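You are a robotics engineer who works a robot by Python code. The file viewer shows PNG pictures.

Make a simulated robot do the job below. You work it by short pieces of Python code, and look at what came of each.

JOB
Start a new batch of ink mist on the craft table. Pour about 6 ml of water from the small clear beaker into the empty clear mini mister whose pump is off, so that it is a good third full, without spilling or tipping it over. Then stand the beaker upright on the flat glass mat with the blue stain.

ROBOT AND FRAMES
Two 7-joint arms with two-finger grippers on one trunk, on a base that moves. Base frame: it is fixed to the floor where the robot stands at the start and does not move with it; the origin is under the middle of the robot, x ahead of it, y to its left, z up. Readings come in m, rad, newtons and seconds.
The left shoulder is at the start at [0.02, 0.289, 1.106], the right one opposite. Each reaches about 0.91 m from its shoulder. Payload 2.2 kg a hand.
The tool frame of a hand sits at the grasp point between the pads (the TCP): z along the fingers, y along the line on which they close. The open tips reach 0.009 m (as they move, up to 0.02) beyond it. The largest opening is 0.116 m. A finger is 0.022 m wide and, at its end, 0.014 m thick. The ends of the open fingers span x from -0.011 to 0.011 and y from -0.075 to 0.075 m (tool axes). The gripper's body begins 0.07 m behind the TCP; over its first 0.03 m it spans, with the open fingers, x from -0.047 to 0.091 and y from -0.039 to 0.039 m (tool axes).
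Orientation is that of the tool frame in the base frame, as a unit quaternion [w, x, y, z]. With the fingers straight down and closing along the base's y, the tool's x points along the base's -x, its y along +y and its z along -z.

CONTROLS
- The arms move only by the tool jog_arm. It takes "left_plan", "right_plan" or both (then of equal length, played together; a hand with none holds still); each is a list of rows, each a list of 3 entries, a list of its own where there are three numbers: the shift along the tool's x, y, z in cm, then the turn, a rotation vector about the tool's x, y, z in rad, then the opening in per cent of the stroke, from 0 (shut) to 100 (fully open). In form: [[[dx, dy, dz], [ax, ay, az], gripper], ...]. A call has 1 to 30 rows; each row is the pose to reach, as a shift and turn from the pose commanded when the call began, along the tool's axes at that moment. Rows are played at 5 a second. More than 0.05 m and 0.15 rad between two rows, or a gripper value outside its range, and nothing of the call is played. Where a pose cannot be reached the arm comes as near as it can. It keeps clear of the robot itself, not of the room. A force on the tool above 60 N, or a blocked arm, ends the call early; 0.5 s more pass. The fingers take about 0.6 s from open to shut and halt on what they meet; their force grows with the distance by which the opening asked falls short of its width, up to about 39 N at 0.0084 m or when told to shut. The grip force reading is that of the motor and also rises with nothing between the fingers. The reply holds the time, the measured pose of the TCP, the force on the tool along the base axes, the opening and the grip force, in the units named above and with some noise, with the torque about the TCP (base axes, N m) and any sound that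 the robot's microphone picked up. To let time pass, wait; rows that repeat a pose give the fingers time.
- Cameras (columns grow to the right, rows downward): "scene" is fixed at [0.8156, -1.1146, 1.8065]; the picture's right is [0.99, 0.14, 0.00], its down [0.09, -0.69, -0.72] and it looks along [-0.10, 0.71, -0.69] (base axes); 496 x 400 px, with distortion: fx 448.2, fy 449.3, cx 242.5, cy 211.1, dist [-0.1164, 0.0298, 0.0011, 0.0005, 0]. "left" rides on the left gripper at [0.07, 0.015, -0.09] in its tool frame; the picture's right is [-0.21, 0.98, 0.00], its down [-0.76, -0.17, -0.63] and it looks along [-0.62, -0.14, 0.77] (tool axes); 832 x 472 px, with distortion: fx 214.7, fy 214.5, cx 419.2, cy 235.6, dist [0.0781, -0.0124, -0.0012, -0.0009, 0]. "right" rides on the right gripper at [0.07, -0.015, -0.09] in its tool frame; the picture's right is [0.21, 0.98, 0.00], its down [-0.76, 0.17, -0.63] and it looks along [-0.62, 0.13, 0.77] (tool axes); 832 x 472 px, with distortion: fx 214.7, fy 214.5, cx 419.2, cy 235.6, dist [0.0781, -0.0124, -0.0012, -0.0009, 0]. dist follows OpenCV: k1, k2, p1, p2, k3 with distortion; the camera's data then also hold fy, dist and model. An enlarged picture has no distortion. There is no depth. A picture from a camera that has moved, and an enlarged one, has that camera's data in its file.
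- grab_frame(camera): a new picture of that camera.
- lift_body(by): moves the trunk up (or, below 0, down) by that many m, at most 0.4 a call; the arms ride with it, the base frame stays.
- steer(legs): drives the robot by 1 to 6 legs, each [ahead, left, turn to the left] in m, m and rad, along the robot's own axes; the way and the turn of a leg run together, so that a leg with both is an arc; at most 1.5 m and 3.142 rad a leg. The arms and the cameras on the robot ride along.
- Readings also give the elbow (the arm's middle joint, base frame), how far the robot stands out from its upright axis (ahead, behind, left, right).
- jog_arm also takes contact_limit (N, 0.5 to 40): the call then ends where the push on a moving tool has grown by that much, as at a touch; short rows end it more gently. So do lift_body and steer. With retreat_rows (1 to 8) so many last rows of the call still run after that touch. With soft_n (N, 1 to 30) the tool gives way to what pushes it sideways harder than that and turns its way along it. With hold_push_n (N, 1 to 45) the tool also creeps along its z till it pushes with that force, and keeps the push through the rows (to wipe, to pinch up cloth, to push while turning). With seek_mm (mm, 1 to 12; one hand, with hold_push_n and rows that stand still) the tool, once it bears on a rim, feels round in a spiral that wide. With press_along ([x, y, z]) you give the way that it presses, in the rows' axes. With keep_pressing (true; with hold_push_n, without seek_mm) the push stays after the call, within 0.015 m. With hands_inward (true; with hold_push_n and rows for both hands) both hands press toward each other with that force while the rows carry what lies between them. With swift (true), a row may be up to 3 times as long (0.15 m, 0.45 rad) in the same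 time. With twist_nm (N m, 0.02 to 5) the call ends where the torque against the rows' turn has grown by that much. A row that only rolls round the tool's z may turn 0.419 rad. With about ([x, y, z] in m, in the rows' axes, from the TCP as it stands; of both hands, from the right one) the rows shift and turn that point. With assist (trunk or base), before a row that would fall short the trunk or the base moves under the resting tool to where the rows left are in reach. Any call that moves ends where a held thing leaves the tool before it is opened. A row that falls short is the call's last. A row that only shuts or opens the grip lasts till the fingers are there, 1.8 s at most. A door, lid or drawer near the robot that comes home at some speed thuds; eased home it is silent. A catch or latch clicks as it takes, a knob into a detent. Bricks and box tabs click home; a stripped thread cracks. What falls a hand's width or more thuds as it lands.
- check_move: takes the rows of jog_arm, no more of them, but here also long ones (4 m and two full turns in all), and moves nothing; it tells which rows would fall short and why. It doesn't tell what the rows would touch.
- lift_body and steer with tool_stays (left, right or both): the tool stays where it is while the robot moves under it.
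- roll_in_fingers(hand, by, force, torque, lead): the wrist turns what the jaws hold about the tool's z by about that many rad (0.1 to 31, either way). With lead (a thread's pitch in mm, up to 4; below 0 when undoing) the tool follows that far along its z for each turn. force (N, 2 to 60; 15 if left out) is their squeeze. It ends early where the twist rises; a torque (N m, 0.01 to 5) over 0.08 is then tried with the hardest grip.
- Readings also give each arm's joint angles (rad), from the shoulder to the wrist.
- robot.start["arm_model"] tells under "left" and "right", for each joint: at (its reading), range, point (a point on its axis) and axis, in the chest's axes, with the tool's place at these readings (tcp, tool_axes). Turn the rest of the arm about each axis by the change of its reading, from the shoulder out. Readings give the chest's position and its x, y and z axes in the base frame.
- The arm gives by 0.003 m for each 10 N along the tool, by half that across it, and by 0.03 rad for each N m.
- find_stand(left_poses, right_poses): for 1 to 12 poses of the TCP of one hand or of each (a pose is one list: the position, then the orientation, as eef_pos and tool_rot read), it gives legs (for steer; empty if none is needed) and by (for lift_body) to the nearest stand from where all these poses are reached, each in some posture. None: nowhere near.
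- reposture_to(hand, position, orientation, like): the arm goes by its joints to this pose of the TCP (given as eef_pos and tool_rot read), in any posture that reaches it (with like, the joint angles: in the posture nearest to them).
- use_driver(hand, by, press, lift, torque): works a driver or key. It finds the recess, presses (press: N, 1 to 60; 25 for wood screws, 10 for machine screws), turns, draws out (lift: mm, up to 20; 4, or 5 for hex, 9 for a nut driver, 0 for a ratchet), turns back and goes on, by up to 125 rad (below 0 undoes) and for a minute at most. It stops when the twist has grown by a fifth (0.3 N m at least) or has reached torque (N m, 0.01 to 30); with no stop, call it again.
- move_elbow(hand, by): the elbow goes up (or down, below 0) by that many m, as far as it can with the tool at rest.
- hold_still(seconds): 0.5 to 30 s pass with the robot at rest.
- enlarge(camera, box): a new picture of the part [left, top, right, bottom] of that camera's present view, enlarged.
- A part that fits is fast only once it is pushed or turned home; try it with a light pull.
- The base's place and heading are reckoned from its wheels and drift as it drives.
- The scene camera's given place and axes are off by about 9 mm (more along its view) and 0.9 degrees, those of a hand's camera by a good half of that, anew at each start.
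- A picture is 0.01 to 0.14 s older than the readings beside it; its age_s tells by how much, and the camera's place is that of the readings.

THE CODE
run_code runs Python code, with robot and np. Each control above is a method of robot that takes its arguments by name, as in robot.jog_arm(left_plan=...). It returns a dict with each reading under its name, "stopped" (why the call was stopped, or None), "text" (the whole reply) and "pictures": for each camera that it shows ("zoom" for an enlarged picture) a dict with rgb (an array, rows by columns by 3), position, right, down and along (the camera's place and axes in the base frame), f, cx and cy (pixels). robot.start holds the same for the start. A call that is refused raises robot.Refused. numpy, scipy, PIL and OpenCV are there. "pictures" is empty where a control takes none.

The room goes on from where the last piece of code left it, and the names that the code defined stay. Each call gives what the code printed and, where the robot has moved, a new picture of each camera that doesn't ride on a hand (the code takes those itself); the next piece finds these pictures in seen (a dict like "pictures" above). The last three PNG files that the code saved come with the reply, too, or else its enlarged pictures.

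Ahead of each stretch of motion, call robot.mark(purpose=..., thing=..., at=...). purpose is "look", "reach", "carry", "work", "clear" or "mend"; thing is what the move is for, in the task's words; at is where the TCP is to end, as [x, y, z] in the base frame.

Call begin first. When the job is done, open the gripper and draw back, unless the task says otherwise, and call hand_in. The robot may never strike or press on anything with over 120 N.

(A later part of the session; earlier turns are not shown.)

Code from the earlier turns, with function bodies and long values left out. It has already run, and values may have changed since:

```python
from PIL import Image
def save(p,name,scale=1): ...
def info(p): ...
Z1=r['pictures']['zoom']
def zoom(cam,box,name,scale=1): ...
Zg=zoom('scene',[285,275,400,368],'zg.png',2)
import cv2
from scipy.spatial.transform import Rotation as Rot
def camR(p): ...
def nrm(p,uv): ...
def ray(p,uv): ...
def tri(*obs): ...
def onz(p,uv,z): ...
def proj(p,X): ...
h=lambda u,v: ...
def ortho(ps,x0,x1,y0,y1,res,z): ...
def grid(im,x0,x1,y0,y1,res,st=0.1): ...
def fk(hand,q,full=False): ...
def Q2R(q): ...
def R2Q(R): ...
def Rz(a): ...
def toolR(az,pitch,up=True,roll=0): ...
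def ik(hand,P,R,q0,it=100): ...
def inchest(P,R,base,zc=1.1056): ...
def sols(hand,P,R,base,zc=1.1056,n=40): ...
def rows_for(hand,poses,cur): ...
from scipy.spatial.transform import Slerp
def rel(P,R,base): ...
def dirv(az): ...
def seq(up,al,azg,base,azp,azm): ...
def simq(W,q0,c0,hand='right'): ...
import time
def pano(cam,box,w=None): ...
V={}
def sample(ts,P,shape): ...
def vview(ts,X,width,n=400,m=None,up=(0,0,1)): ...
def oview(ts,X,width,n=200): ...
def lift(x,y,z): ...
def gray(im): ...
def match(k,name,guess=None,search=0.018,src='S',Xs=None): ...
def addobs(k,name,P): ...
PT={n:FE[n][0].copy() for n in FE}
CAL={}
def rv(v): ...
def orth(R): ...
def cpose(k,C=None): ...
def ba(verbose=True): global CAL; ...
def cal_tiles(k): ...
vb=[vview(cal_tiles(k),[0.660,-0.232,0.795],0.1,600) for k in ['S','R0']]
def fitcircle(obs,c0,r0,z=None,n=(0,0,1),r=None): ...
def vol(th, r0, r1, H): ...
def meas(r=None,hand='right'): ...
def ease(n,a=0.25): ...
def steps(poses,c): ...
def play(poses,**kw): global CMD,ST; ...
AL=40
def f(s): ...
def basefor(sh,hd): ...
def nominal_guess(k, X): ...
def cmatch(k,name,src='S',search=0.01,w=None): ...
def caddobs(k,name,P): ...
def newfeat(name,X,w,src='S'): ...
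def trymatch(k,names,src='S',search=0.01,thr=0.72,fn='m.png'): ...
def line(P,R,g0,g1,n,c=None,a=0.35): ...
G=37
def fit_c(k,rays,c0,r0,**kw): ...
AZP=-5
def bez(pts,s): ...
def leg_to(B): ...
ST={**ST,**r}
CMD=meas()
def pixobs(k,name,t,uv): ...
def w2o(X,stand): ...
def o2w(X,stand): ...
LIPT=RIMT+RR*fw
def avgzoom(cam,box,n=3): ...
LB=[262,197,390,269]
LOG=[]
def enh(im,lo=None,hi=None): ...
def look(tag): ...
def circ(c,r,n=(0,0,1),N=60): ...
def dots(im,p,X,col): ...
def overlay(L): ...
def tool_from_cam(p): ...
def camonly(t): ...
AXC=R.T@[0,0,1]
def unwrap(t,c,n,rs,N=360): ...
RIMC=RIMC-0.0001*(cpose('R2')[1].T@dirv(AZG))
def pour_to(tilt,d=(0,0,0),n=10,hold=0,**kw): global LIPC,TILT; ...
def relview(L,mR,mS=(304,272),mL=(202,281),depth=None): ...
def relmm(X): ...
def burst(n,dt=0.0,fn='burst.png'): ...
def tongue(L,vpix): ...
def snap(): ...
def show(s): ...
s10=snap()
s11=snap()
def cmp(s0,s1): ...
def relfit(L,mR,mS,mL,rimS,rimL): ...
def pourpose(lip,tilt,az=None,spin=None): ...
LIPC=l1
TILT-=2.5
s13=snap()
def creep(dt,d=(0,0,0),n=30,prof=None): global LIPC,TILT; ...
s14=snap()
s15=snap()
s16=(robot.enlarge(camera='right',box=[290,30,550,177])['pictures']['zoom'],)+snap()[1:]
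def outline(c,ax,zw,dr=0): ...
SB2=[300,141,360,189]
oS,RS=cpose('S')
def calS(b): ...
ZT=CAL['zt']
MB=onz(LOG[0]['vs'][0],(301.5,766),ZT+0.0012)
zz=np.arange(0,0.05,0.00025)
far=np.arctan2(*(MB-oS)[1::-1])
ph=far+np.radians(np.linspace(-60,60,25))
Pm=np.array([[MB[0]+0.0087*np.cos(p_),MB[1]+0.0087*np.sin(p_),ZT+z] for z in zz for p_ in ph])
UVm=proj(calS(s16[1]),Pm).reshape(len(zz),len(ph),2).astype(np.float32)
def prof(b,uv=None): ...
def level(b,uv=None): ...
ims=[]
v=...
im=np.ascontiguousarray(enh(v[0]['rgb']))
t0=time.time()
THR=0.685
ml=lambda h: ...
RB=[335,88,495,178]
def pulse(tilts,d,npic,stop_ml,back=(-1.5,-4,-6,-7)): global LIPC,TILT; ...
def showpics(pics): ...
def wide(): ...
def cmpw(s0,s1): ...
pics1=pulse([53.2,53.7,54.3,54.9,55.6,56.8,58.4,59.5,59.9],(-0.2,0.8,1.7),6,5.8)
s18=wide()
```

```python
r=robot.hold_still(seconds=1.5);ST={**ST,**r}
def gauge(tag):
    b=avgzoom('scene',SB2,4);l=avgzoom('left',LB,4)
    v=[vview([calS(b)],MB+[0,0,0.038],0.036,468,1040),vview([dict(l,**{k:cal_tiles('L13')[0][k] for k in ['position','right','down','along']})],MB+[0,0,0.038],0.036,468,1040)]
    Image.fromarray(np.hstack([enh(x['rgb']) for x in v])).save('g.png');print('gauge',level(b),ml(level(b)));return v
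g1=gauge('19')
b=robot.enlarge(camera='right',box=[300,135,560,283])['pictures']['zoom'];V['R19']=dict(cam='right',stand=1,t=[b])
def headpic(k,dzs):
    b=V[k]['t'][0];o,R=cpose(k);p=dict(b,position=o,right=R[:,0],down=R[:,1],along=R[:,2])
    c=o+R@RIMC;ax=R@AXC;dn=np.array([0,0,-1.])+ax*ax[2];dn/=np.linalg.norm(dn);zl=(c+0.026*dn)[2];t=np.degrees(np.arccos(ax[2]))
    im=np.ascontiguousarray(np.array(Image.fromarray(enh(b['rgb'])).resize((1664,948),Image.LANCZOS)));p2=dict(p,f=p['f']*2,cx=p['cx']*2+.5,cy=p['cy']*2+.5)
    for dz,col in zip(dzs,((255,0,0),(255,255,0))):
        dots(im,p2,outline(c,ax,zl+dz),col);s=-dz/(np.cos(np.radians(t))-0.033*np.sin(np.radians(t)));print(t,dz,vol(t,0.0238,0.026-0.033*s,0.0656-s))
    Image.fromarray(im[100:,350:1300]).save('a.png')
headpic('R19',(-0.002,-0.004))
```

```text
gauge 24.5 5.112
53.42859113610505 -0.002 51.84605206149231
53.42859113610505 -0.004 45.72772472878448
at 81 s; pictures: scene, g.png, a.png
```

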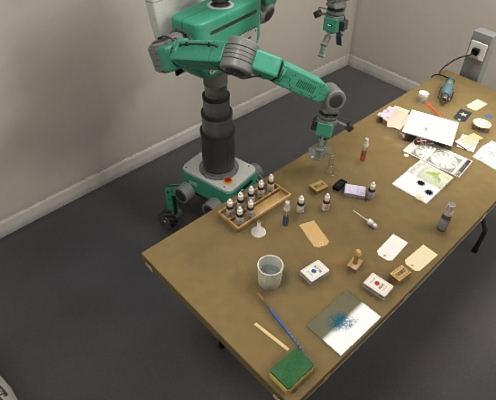

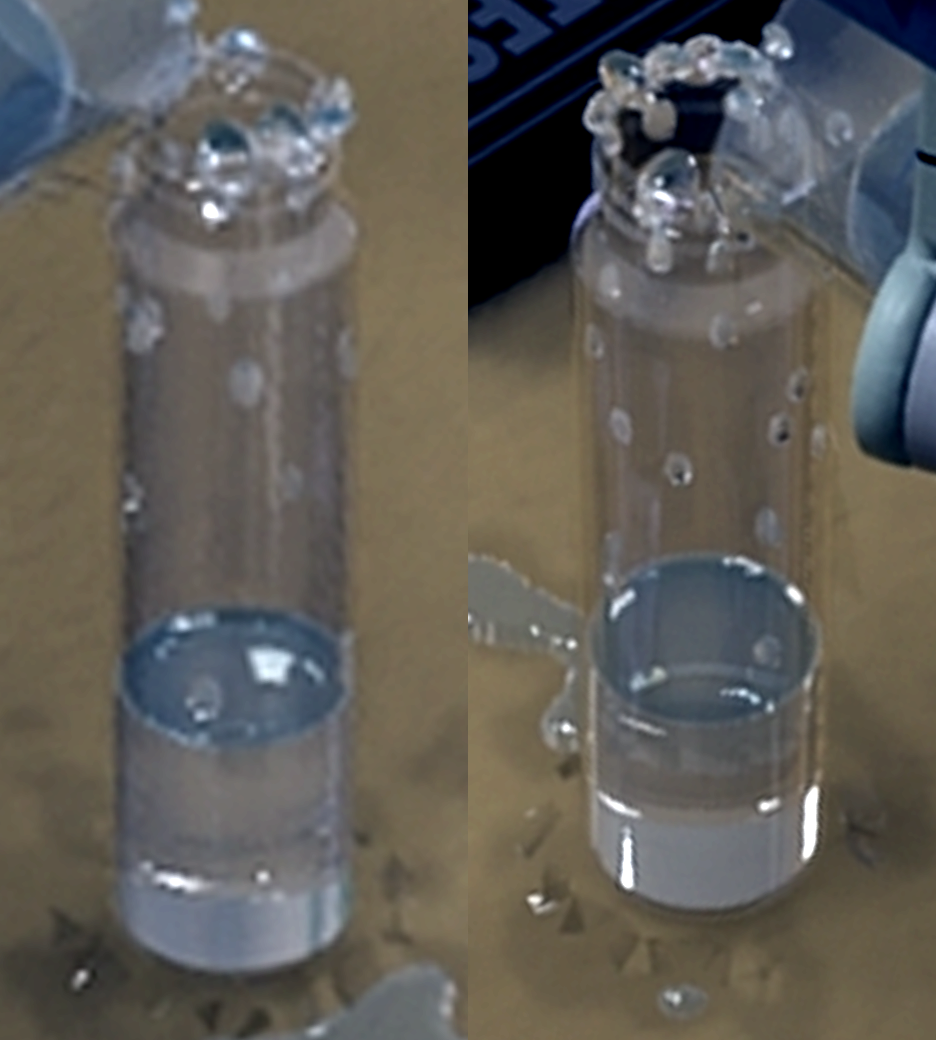

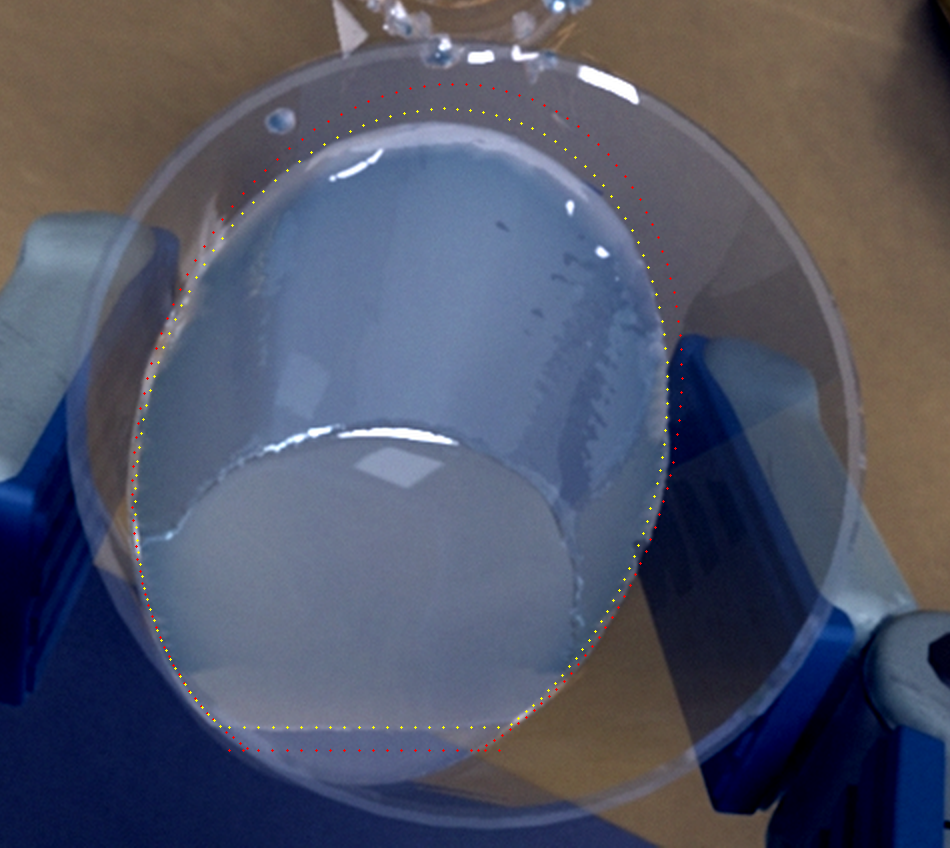

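```python
tg=np.arange(48,66,0.25);vg=np.array([vol(t,0.0238,0.026,0.0656) for t in tg])
def simpour(ts,th,V0,k,h0,p,tau=0.08):
    V_=V0;a=th[0]
    for t in np.arange(0,ts[-1]+0.5,0.005):
        a+=(np.interp(t,ts,th)-a)*0.005/tau
        h_=(V_-np.interp(a+0.55,tg,vg))/3.4;V_-=k*max(0,h_-h0)**p*0.005
    return V0-V_
from scipy.optimize import brentq
th1=[53.2,53.2,53.7,54.3,54.9,55.6,56.8,58.4,59.5,59.9,59.9,58.4,55.9,53.9,52.9];ts1=list(np.arange(10)*0.2)+list(2.25+np.arange(5)*0.2)
cands=[[53.3,54.0,54.9,55.9,56.9,58.1,59.7,60.8,59.5,57.0,55.0,54.0],[53.3,54.0,54.9,55.9,56.9,58.1,59.7,60.8,60.8,59.2,56.8,55.0,54.0],[53.3,54.0,54.9,55.8,56.8,58.2,59.9,61.1,59.6,57.0,55.0,54.0]]
for h0,p_ in ((0,2),(0.7,2),(0.7,1.5),(1.5,1.5)):
    k=brentq(lambda k:simpour(ts1,th1,52.8,k,h0,p_)-3.0,0.01,50)
    print(h0,p_,round(k,2),[round(simpour(np.arange(len(c)+1)*0.2,[52.9]+c,49.8,k,h0,p_),2) for c in cands])
print(TILT)
```

```text
0 2 0.41 [np.float64(1.22), np.float64(1.67), np.float64(1.34)]
0.7 2 0.83 [np.float64(1.08), np.float64(1.57), np.float64(1.24)]
0.7 1.5 1.1 [np.float64(1.17), np.float64(1.63), np.float64(1.3)]
1.5 1.5 2.8 [np.float64(0.95), np.float64(1.49), np.float64(1.16)]
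52.9
at 81 s; pictures: none, as the robot has not moved
```

```python
c_=[53.3,54.0,54.9,55.8,56.8,58.2,59.8,60.95,59.5,57.0,55.0,54.0]
l1=LIPC+Rz(AZP)@np.array([0.4,-0.4,0])/1000
r=play([pourpose(LIPC+(l1-LIPC)*min(1,(i+1)/5),t) for i,t in enumerate(c_)]);LIPC=l1;TILT=c_[-1]
time.sleep(1.0)
s20=wide();cmpw(s18,s20);g2=gauge('20')
```

```text
stopped None t 83.4 pos [0.9101 0.2027 0.8477] err mm [ 1.4 -0.1 -1.1] rot err deg [-0.34  0.14 -0.13]
 F [-0.8, 0.1, -0.2] gap 0.0464 22.1 q [1.906, 0.129, 0.819, 1.253, 2.094, 1.183, 0.545] elbow [0.6302, 0.1554, 1.2065] chest [0.459, 0.6061, 1.1039]
gauge 29.25 6.252
at 84 s; pictures: scene, b.png, a.png, g.png
```

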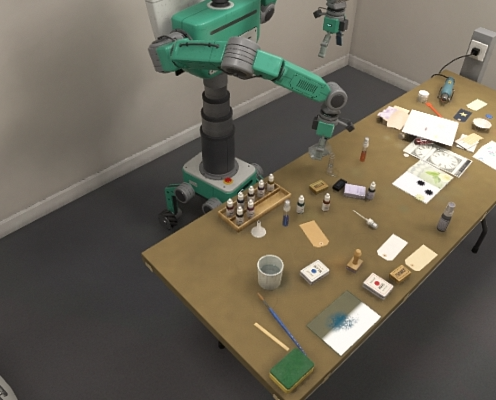

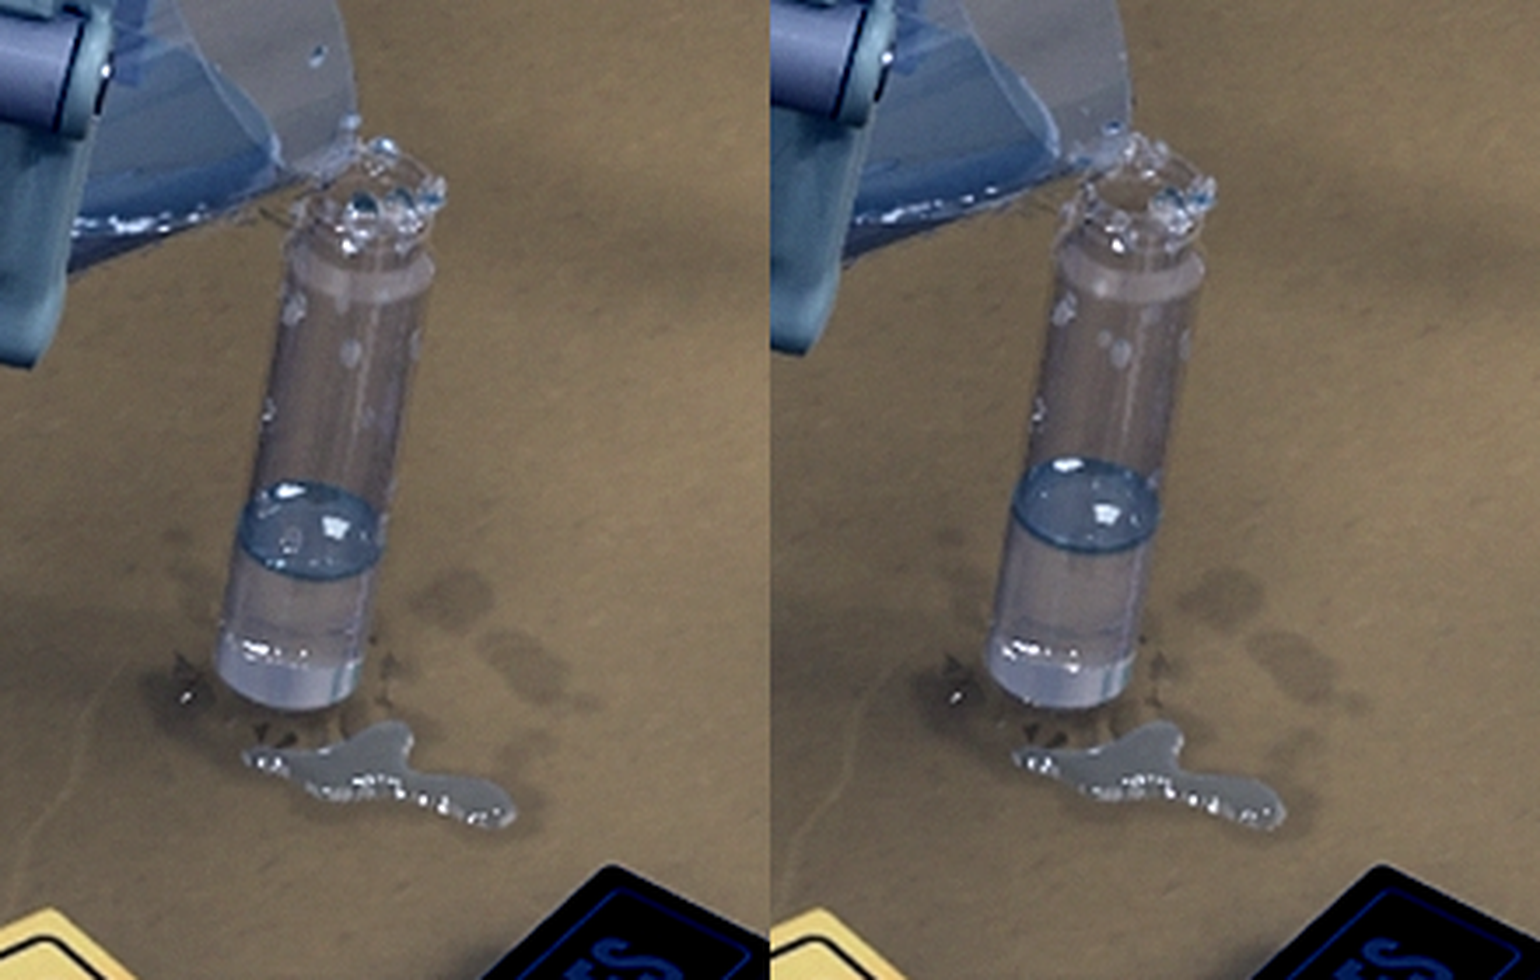

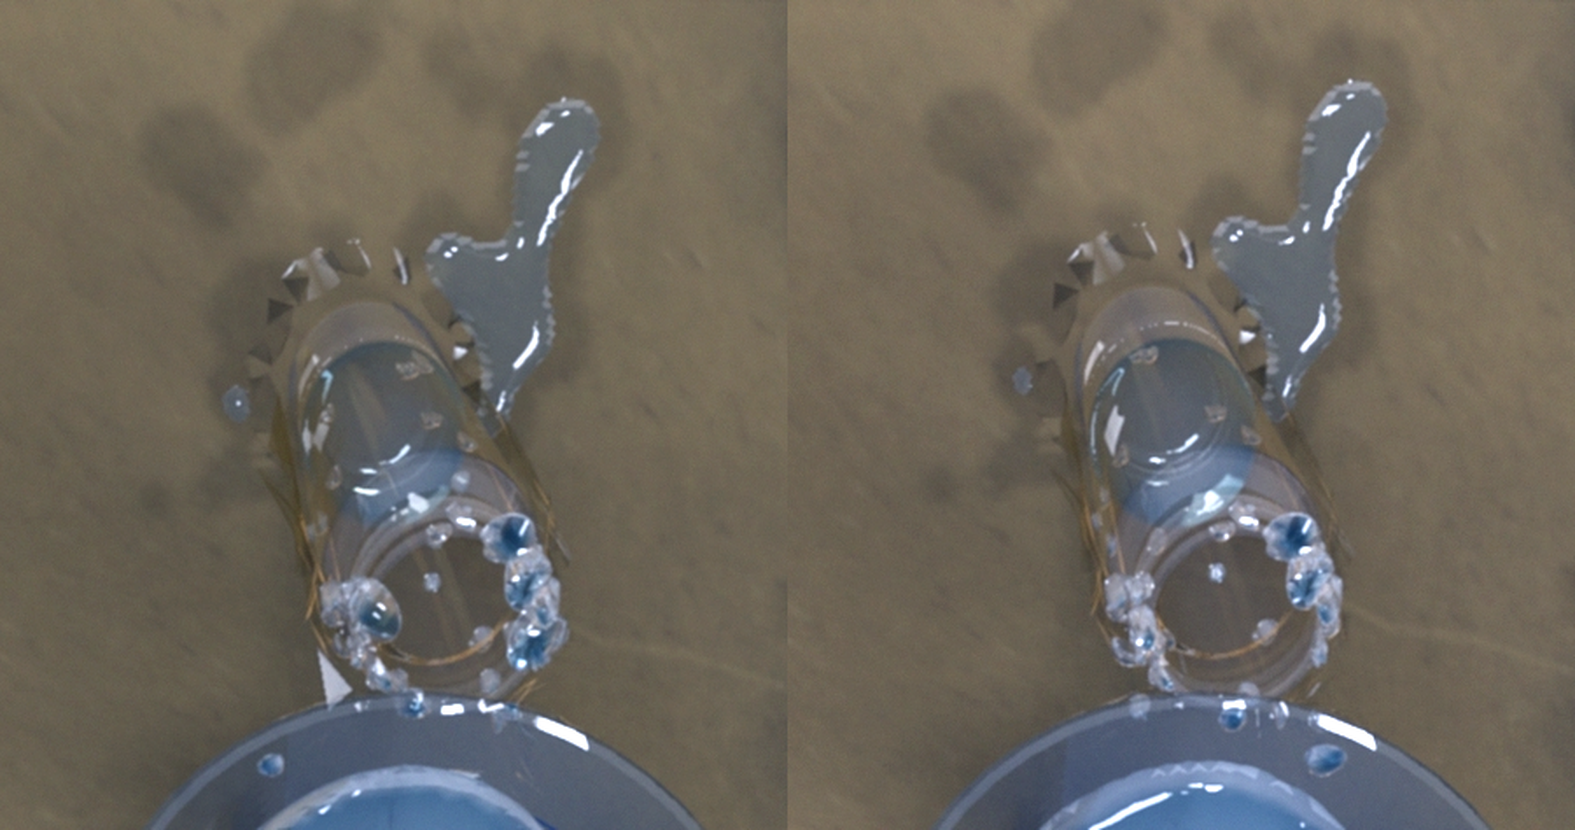

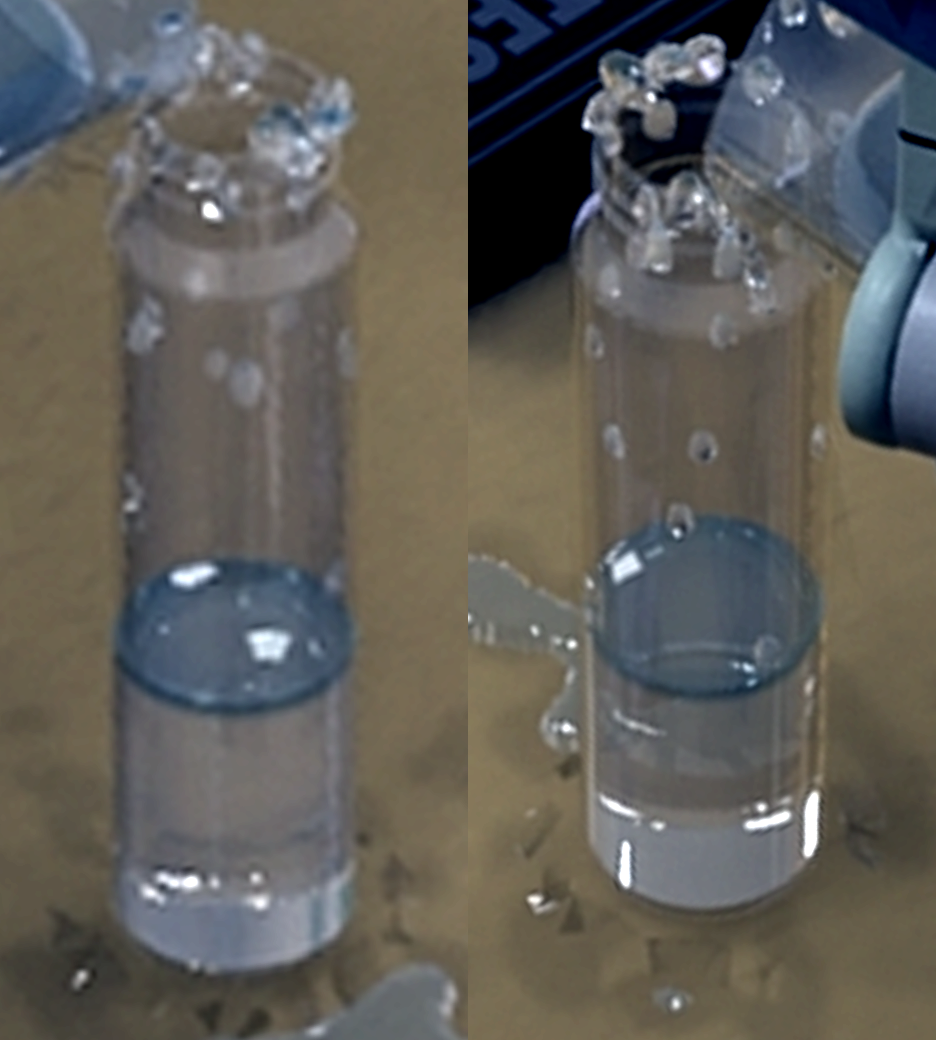

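```python
zm=PT['stain'][2]
mc=np.array([onz(calS(Zg),h(*uv),zm) for uv in [(522,128),(811,351),(479,673),(187,418)]]);MATC=mc.mean(0);print(mc,MATC)
B2=(0.605,0.415,-26);AZM=-48
Rup=toolR(-12,AL);Pup=np.array([0.875,0.19,0.925])
lip0=CMD[0]+CMD[1]@LIPT;lip1=Pup+Rup@LIPT;sl=Slerp([0,1],Rot.from_matrix([CMD[1],Rup]))
poses=[]
for s in ease(20,0.4):
    R=sl(min(s,1)).as_matrix();poses.append((lip0+(lip1-lip0)*s-R@LIPT,R,G))
x,y,hd=ST['robot x, y, heading'];Bn=(x,y,np.degrees(hd))
def asnow(P,R):
    P,R=rel(P,R,B2);return Rz(Bn[2])@P+[Bn[0],Bn[1],0],Rz(Bn[2])@R,G
Pm_=np.r_[MATC[:2],0.80];Rm=toolR(AZM,AL)
chk=robot.check_move(right_plan=rows_for('right',poses+[asnow(Pm_+[0.02,0.2,0.125],toolR(-35,AL)),asnow(Pm_+[0,0,0.09],Rm),asnow(Pm_,Rm),asnow(Pm_-0.09*Rm[:,2]+[0,0,0.10],Rm)],CMD))['text'];print(chk,steps(poses,CMD))
if chk.startswith('every row'):
    robot.mark(purpose='carry',thing='small clear beaker',at=Pm_.tolist())
    r=play(poses)
    if r['stopped'] is None and meas()[0][2]>0.915:
        r=robot.steer(legs=[leg_to(B2)]);print(r['text']);ST={**ST,**r};CMD=meas()
    p=robot.grab_frame(camera='right')['pictures']['right'];save(p,'r.png')
    z=zoom('scene',[280,100,400,196],'z.png',2)
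```

```text
[[ 1.0063 -0.3279  0.7625]
 [ 1.0973 -0.4037  0.7625]
 [ 0.9883 -0.5329  0.7625]
 [ 0.897  -0.4574  0.7625]] [ 0.9972 -0.4305  0.7625]
every row is in reach (np.float64(0.006973672837284063), 0.0785192784256976)
stopped None t 88.7 pos [0.8752 0.1905 0.925 ] err mm [0.2 0.5 0. ] rot err deg [0.21 0.15 0.18]
 F [0.4, 0.2, -1.1] gap 0.0464 23.0 q [2.147, 0.536, 0.731, 2.094, 0.602, 0.74, 1.847] elbow [0.4997, 0.0619, 1.2616] chest [0.4572, 0.6051, 1.1052]
clock: 91.1
left_eef_pos: [1.0707, 0.3337, 1.095]
left_tool_rot: [-0.001, 0.223, 0.975, 0.002]
left_contact_force: [0.1, -0.4, 0.1]
left_ft_torque: [0.03, -0.01, 0.03]
left_finger_gap: 0.1146
left_grasp_force: 0.1
left_joint angles: [2.81, -0.068, 0.374, 1.742, -0.068, -1.066, 0.407]
left_elbow: [0.8628, 0.5728, 1.4374]
right_eef_pos: [1.0459, 0.0188, 0.9246]
right_tool_rot: [0.031, 0.904, -0.07, 0.421]
right_contact_force: [0.3, 0.2, -1.0]
right_ft_torque: [-0.01, 0.01, 0.0]
right_finger_gap: 0.0464
right_grasp_force: 22.4
right_joint angles: [2.147, 0.536, 0.731, 2.094, 0.602, 0.74, 1.847]
right_elbow: [0.6794, -0.1323, 1.2626]
trunk travel left (down, up): [-0.249, 0.241]
robot x, y, heading: [0.6049, 0.4103, -0.458]
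stands out: [0.603, 0.303, 0.348, 0.539]
chest position: [0.6068, 0.4107, 1.1052]
chest axes: [[0.8996, -0.4366, -0.0038], [0.4366, 0.8996, 0.0014], [0.0028, -0.0029, 1.0]]
z.png 4.01 times; it has an f, cx and cy of its own (394, 496, 3) {'f': 1797.4, 'cx': -150.0, 'cy': 454.5}
at 91 s; pictures: scene, r.png, z.png
```

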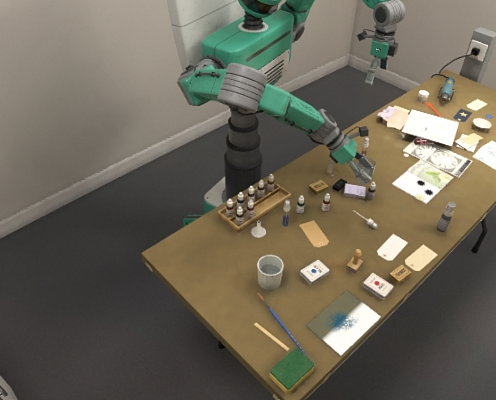

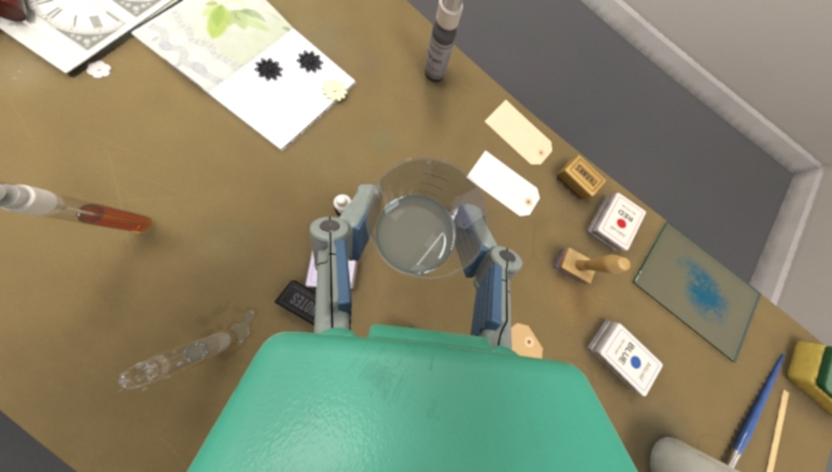

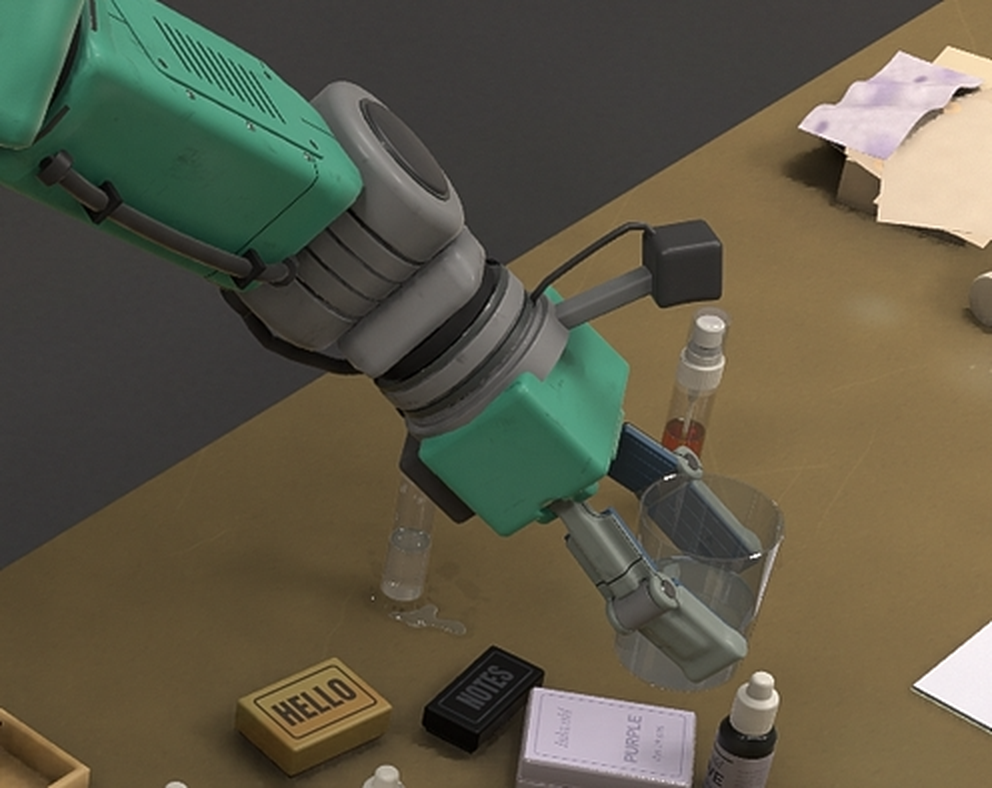

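```python
V['R21']=dict(cam='right',stand=0,t=[p]);pc=cal_tiles('R21')[0]
m2=np.array([onz(pc,uv,zm) for uv in [(667,223),(761,293),(735,361),(634,281)]]);print(m2,m2.mean(0))
MC=m2.mean(0)-0.005*np.array([0.777,-0.629,0])
Rm=toolR(AZM,AL);P1=np.r_[MC[:2],0.813]
sl=Slerp([0,1],Rot.from_matrix([CMD[1],Rm]))
poses=[(bez([CMD[0],np.r_[(CMD[0][:2]+MC[:2])/2,0.94],np.r_[MC[:2],0.945],np.r_[MC[:2],0.90],P1],s),sl(1-(1-min(s,1))**2).as_matrix(),G) for s in ease(26,0.35)]
chk=robot.check_move(right_plan=rows_for('right',poses+[(P1-[0,0,0.02],Rm,G)],CMD))['text'];print(chk,steps(poses,CMD));print(np.array([q[0] for q in poses])[::3])
if chk.startswith('every row') and np.linalg.norm(MC-MATC)<0.02:
    robot.mark(purpose='carry',thing='small clear beaker to the glass mat',at=[float(MC[0]),float(MC[1]),0.8005])
    r=play(poses)
    p=robot.grab_frame(camera='right')['pictures']['right'];save(p,'r.png')
    z=zoom('scene',[250,235,400,360],'z.png',2)
```

```text
[[ 1.0973 -0.3956  0.7625]
 [ 0.992  -0.5289  0.7625]
 [ 0.9014 -0.4523  0.7625]
 [ 1.01   -0.3218  0.7625]] [ 1.0002 -0.4246  0.7625]
every row is in reach (np.float64(0.04207960298178316), 0.057834372609942584)
[[ 1.0456  0.0159  0.9248]
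 [ 1.0408 -0.0269  0.9276]
 [ 1.0305 -0.1182  0.9322]
 [ 1.0167 -0.2404  0.9332]
 [ 1.0056 -0.3389  0.923 ]
 [ 0.9991 -0.3967  0.8985]
 [ 0.9967 -0.4182  0.8619]
 [ 0.9963 -0.4214  0.8304]
 [ 0.9963 -0.4215  0.8141]]
stopped None t 96.8 pos [ 0.9953 -0.4236  0.8129] err mm [-1.  -2.1 -0.1] rot err deg [-0.1   0.4  -0.33]
 F [-0.3, -0.1, -0.9] gap 0.0464 22.5 q [1.838, 0.745, 0.503, 1.201, 0.805, 0.384, 1.716] elbow [0.637, -0.1887, 1.1521] chest [0.6075, 0.41, 1.1051]
z.png 3.07 times; it has an f, cx and cy of its own (394, 496, 3) {'f': 1375.4, 'cx': -11.6, 'cy': -73.2}
at 97 s; pictures: scene, r.png, z.png
```

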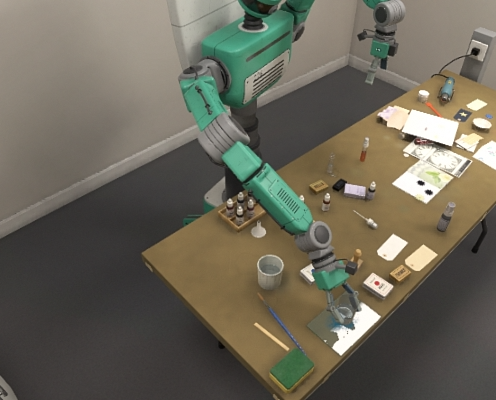

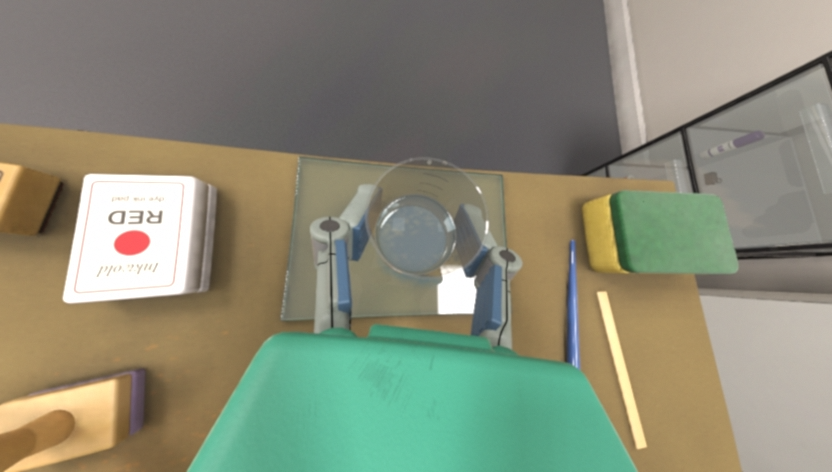

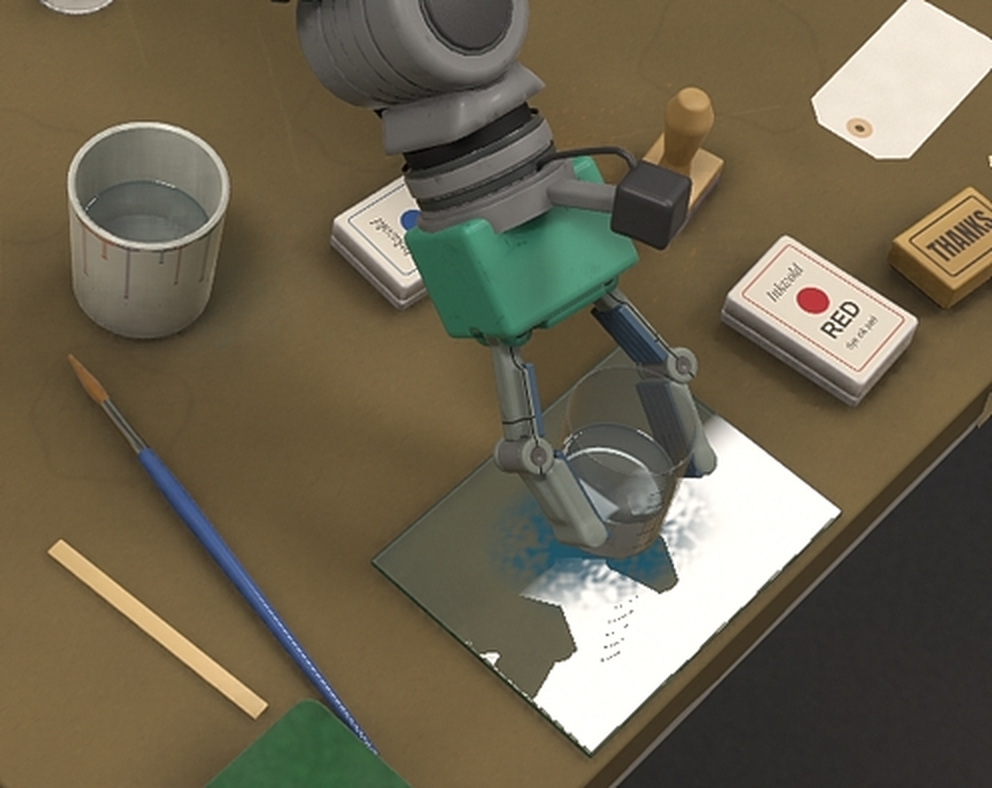

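```python
dz=np.cumsum([2,3,2.5,1.5]+[1.0]*9)/1000
poses=[(P1-[0,0,d],Rm,G) for d in dz]
r=play(poses,contact_limit=2.5);print(r['text'][:300])
b=robot.enlarge(camera='right',box=[290,148,540,289])['pictures']['zoom']
Image.fromarray(np.vstack([V['R2']['t'][-2]['rgb'],b['rgb']]).astype(np.uint8)).save('cmp.png')
z=zoom('scene',[305,290,385,354],'z.png',2)
```

```text
stopped stopped in row 11 (right hand): the force on the tool changed by as much as was asked; the commanded pose now lies on the row's line, as far along as the tool got t 99.5 pos [ 0.9959 -0.423   0.8003] err mm [-0.4 -1.5  5.3] rot err deg [-0.09  0.16 -0.01]
 F [0.6, -1.0, 0.4] gap 0.0464 22.2 q [1.798, 0.745, 0.529, 1.182, 0.768, 0.382, 1.742] elbow [0.6412, -0.1889, 1.1446] chest [0.6075, 0.4102, 1.1051]
clock: 99.5
left_eef_pos: [1.0707, 0.3333, 1.0928]
left_tool_rot: [-0.001, 0.223, 0.975, 0.002]
left_contact_force: [0.0, 0.3, 0.9]
left_ft_torque: [0.04, -0.05, -0.02]
left_finger_gap: 0.1146
left_grasp_force: 0.1
left_joint angles: [2.812, -0.065, 0.37, 1.745, -0.07, -1.063, 0.405]
left_elbow: [0.
z.png 5.92 times; it has an f, cx and cy of its own (394, 496, 3) {'f': 2653.4, 'cx': -369.2, 'cy': -468.4}
at 99 s; pictures: scene, cmp.png, z.png
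```

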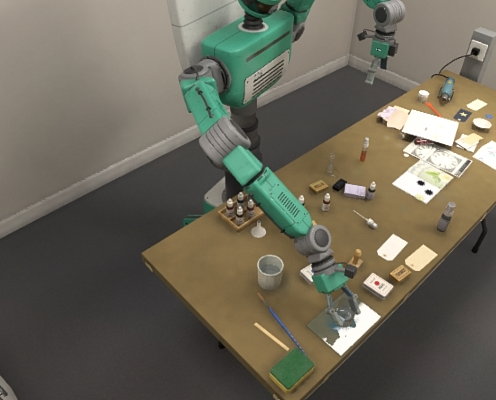

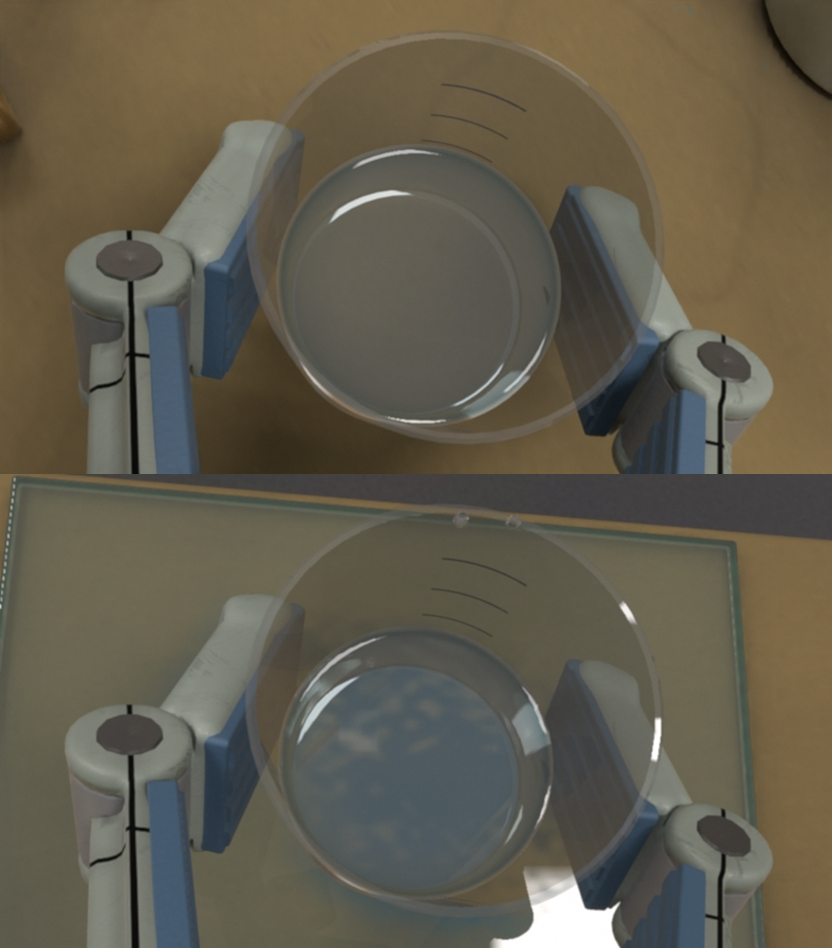

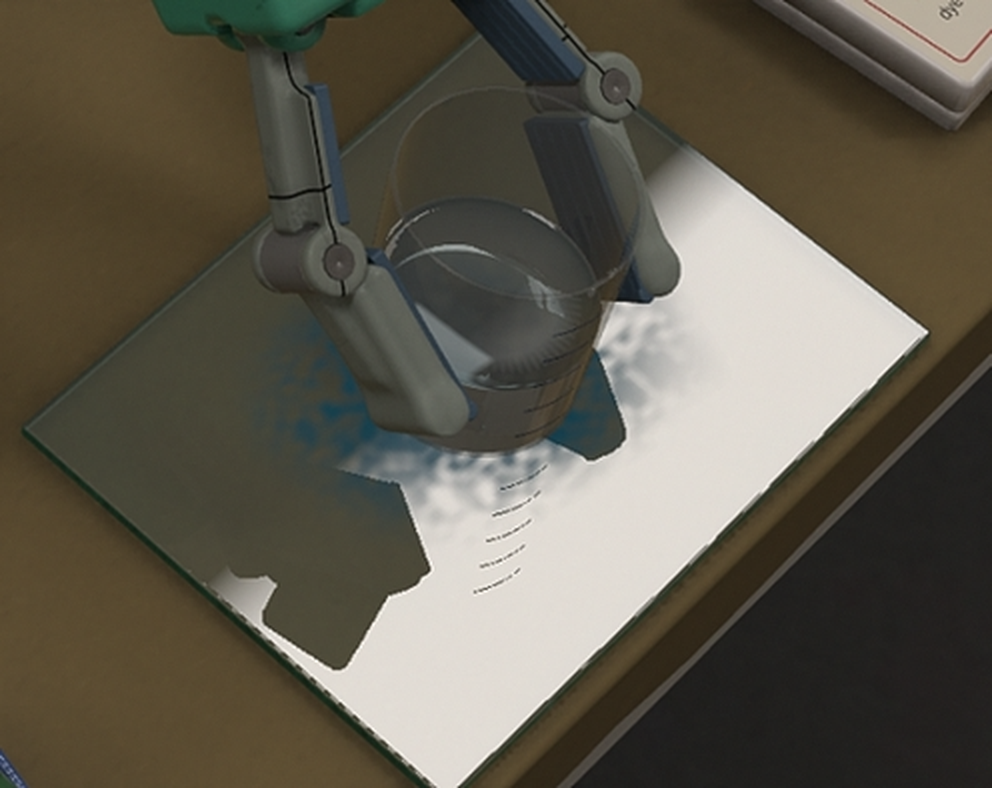

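```python
Bfin=b
CMD=meas();P0,R0=CMD
Pend=P0-0.10*dirv(AZM)+[0,0,0.17]
robot.mark(purpose='clear',thing='small clear beaker',at=Pend.tolist())
r=play([(P0,R0,g) for g in (47,62,78)])
if r['right_finger_gap']>0.075:
    r=play([(bez([P0,P0-0.04*dirv(AZM)+[0,0,0.055],Pend],s),R0,78+22*s) for s in ease(12,0.4)])
z1=zoom('scene',[305,285,385,349],'z1.png',2)
z2=zoom('scene',[300,141,360,189],'z2.png',2)
print('gauge',level(z2),ml(level(z2)))
Sn=robot.enlarge(camera='scene',box=[200,130,400,300])['pictures']['zoom']
Image.fromarray(np.hstack([Z1['rgb'],Sn['rgb']]).astype(np.uint8)).resize((1488,591),Image.LANCZOS).save('z3.png')
# beaker level before and after, from the hand camera
for t,pts in ((V['R2']['t'][-2],[(277,285),(561,285),(419,144),(415,425)]),(Bfin,[(282,290),(553,290),(417,154),(415,424)])):
    x=fitcircle([(camonly(t),pts)],RIMC-0.036*AXC,0.0249,n=AXC,r=0.0249)[0];print('below rim mm',(RIMC-x[:3])@AXC*1000)
```

```text
stopped None t 101.2 pos [ 0.9952 -0.4227  0.8013] err mm [-0.7  0.3  1. ] rot err deg [ 0.2   0.08 -0.03]
 F [0.8, -0.7, 0.1] gap 0.0888 0.0 q [1.799, 0.747, 0.525, 1.182, 0.777, 0.379, 1.737] elbow [0.6412, -0.1889, 1.1446] chest [0.6075, 0.4101, 1.1051]
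stopped None t 103.9 pos [ 0.9272 -0.3471  0.9686] err mm [-1.8  1.6 -1.7] rot err deg [-0.02 -0.16 -0.35]
 F [-0.3, 0.0, -0.7] gap 0.1128 0.1 q [2.431, 0.956, 0.367, 1.773, 0.923, 0.703, 1.529] elbow [0.515, -0.187, 1.2532] chest [0.6061, 0.4107, 1.1052]
z1.png 5.93 times; it has an f, cx and cy of its own (394, 496, 3) {'f': 2657.0, 'cx': -369.8, 'cy': -439.0}
z2.png 8.10 times; it has an f, cx and cy of its own (394, 496, 3) {'f': 3631.8, 'cx': -466.9, 'cy': 573.3}
gauge 30.5 6.552
below rim mm 34.15894166476141
below rim mm 39.9147348179465
at 104 s; pictures: scene, z1.png, z2.png, z3.png
```

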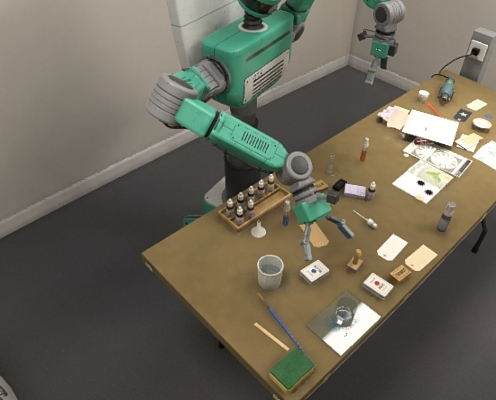

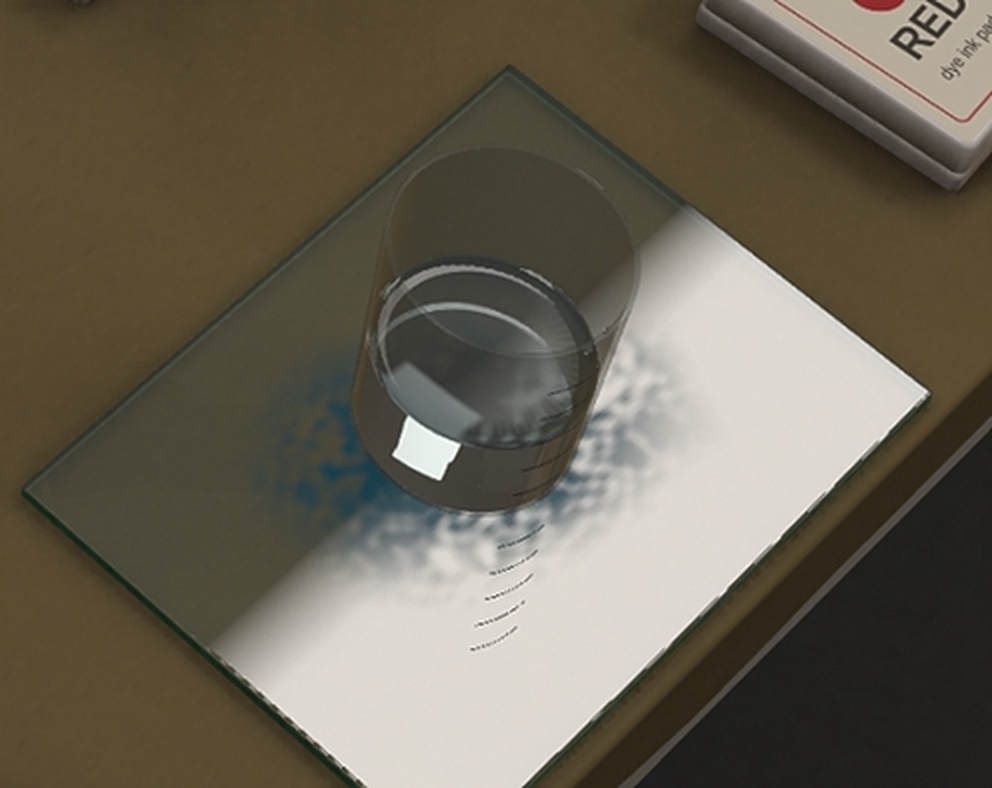

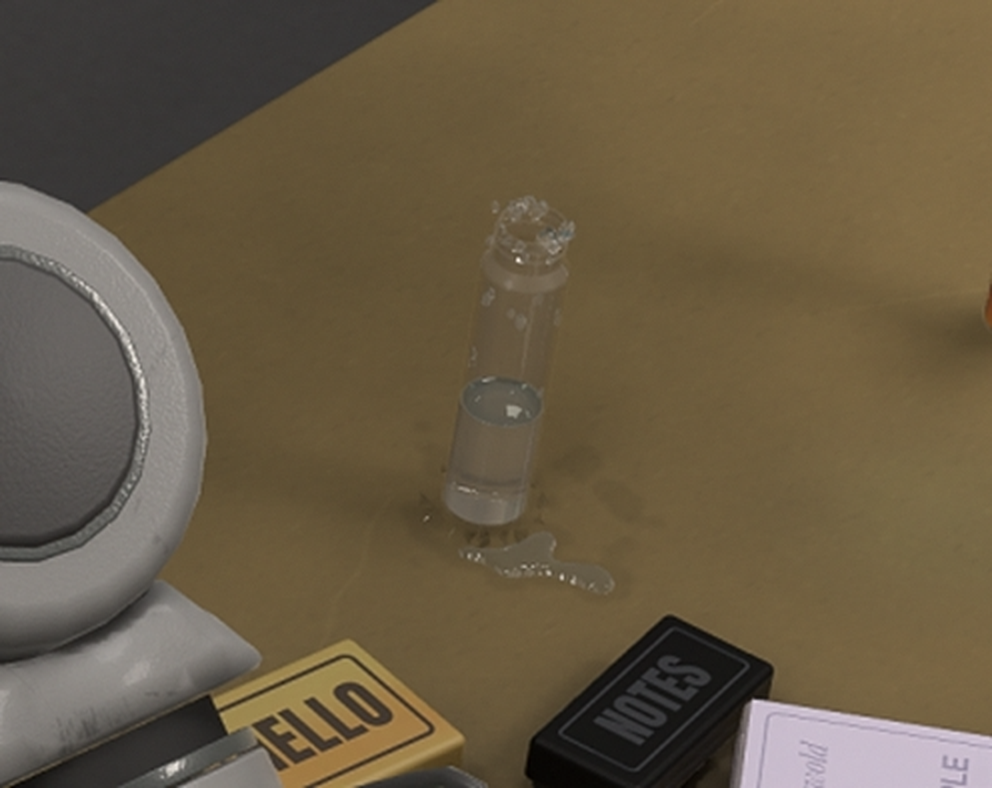

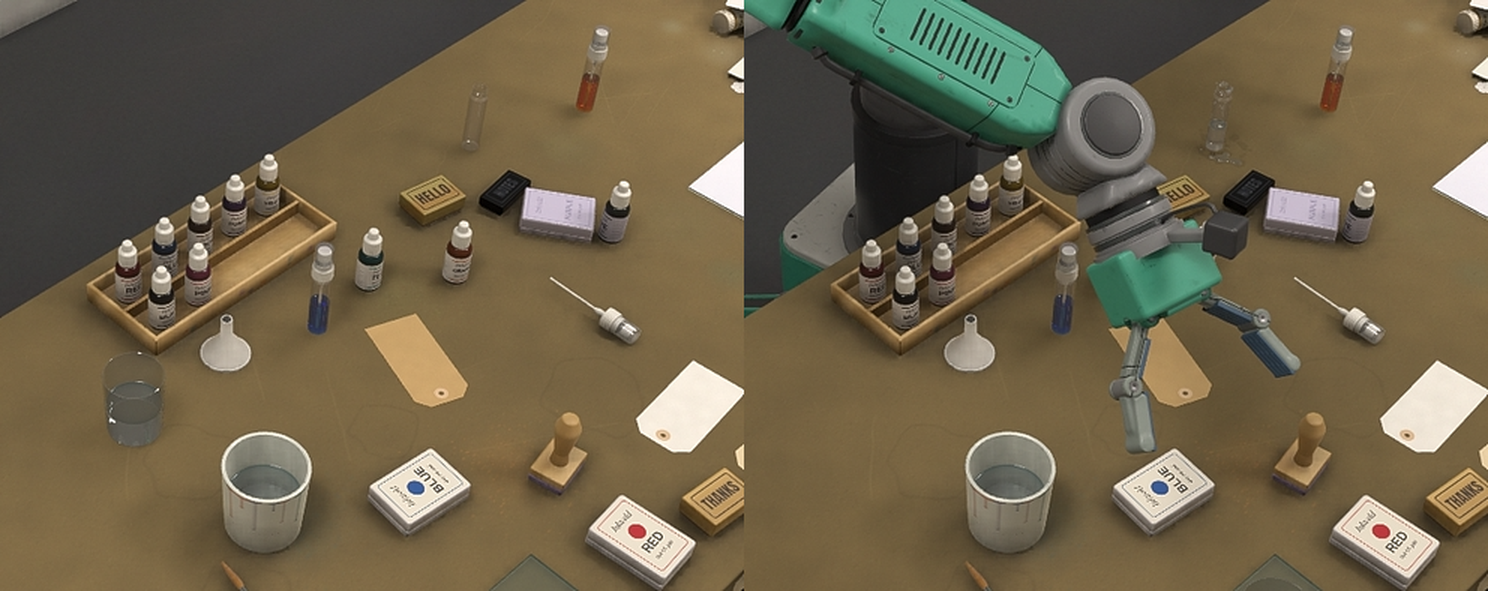

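```python
l=zoom('left',[80,60,340,207],'l.png')
p=robot.grab_frame(camera='right')['pictures']['right'];u,v=proj(p,[P0[0],P0[1],0.80])[0]
V['R22']=dict(cam='right',stand=0,t=[avgzoom('right',[int(u-75),int(v-44),int(u+75),int(v+41)],3)])
vE=vview(cal_tiles('R22'),[P0[0],P0[1],0.804],0.1,700)
vS=vview([calS(avgzoom('scene',[310,290,380,346],4))],[P0[0]-0.002,P0[1]-0.004,0.80],0.1,600)
Image.fromarray(np.hstack([vb[2]['rgb'],vE['rgb']])).save('a.png');Image.fromarray(np.hstack([vb[0]['rgb'],vS['rgb']])).save('b.png')
```

```text
l.png 3.35 times; it has an f, cx and cy of its own (474, 832, 3) {'f': 718.5, 'cx': 1052.1, 'cy': 558.1}
at 104 s; pictures: l.png, a.png, b.png
```

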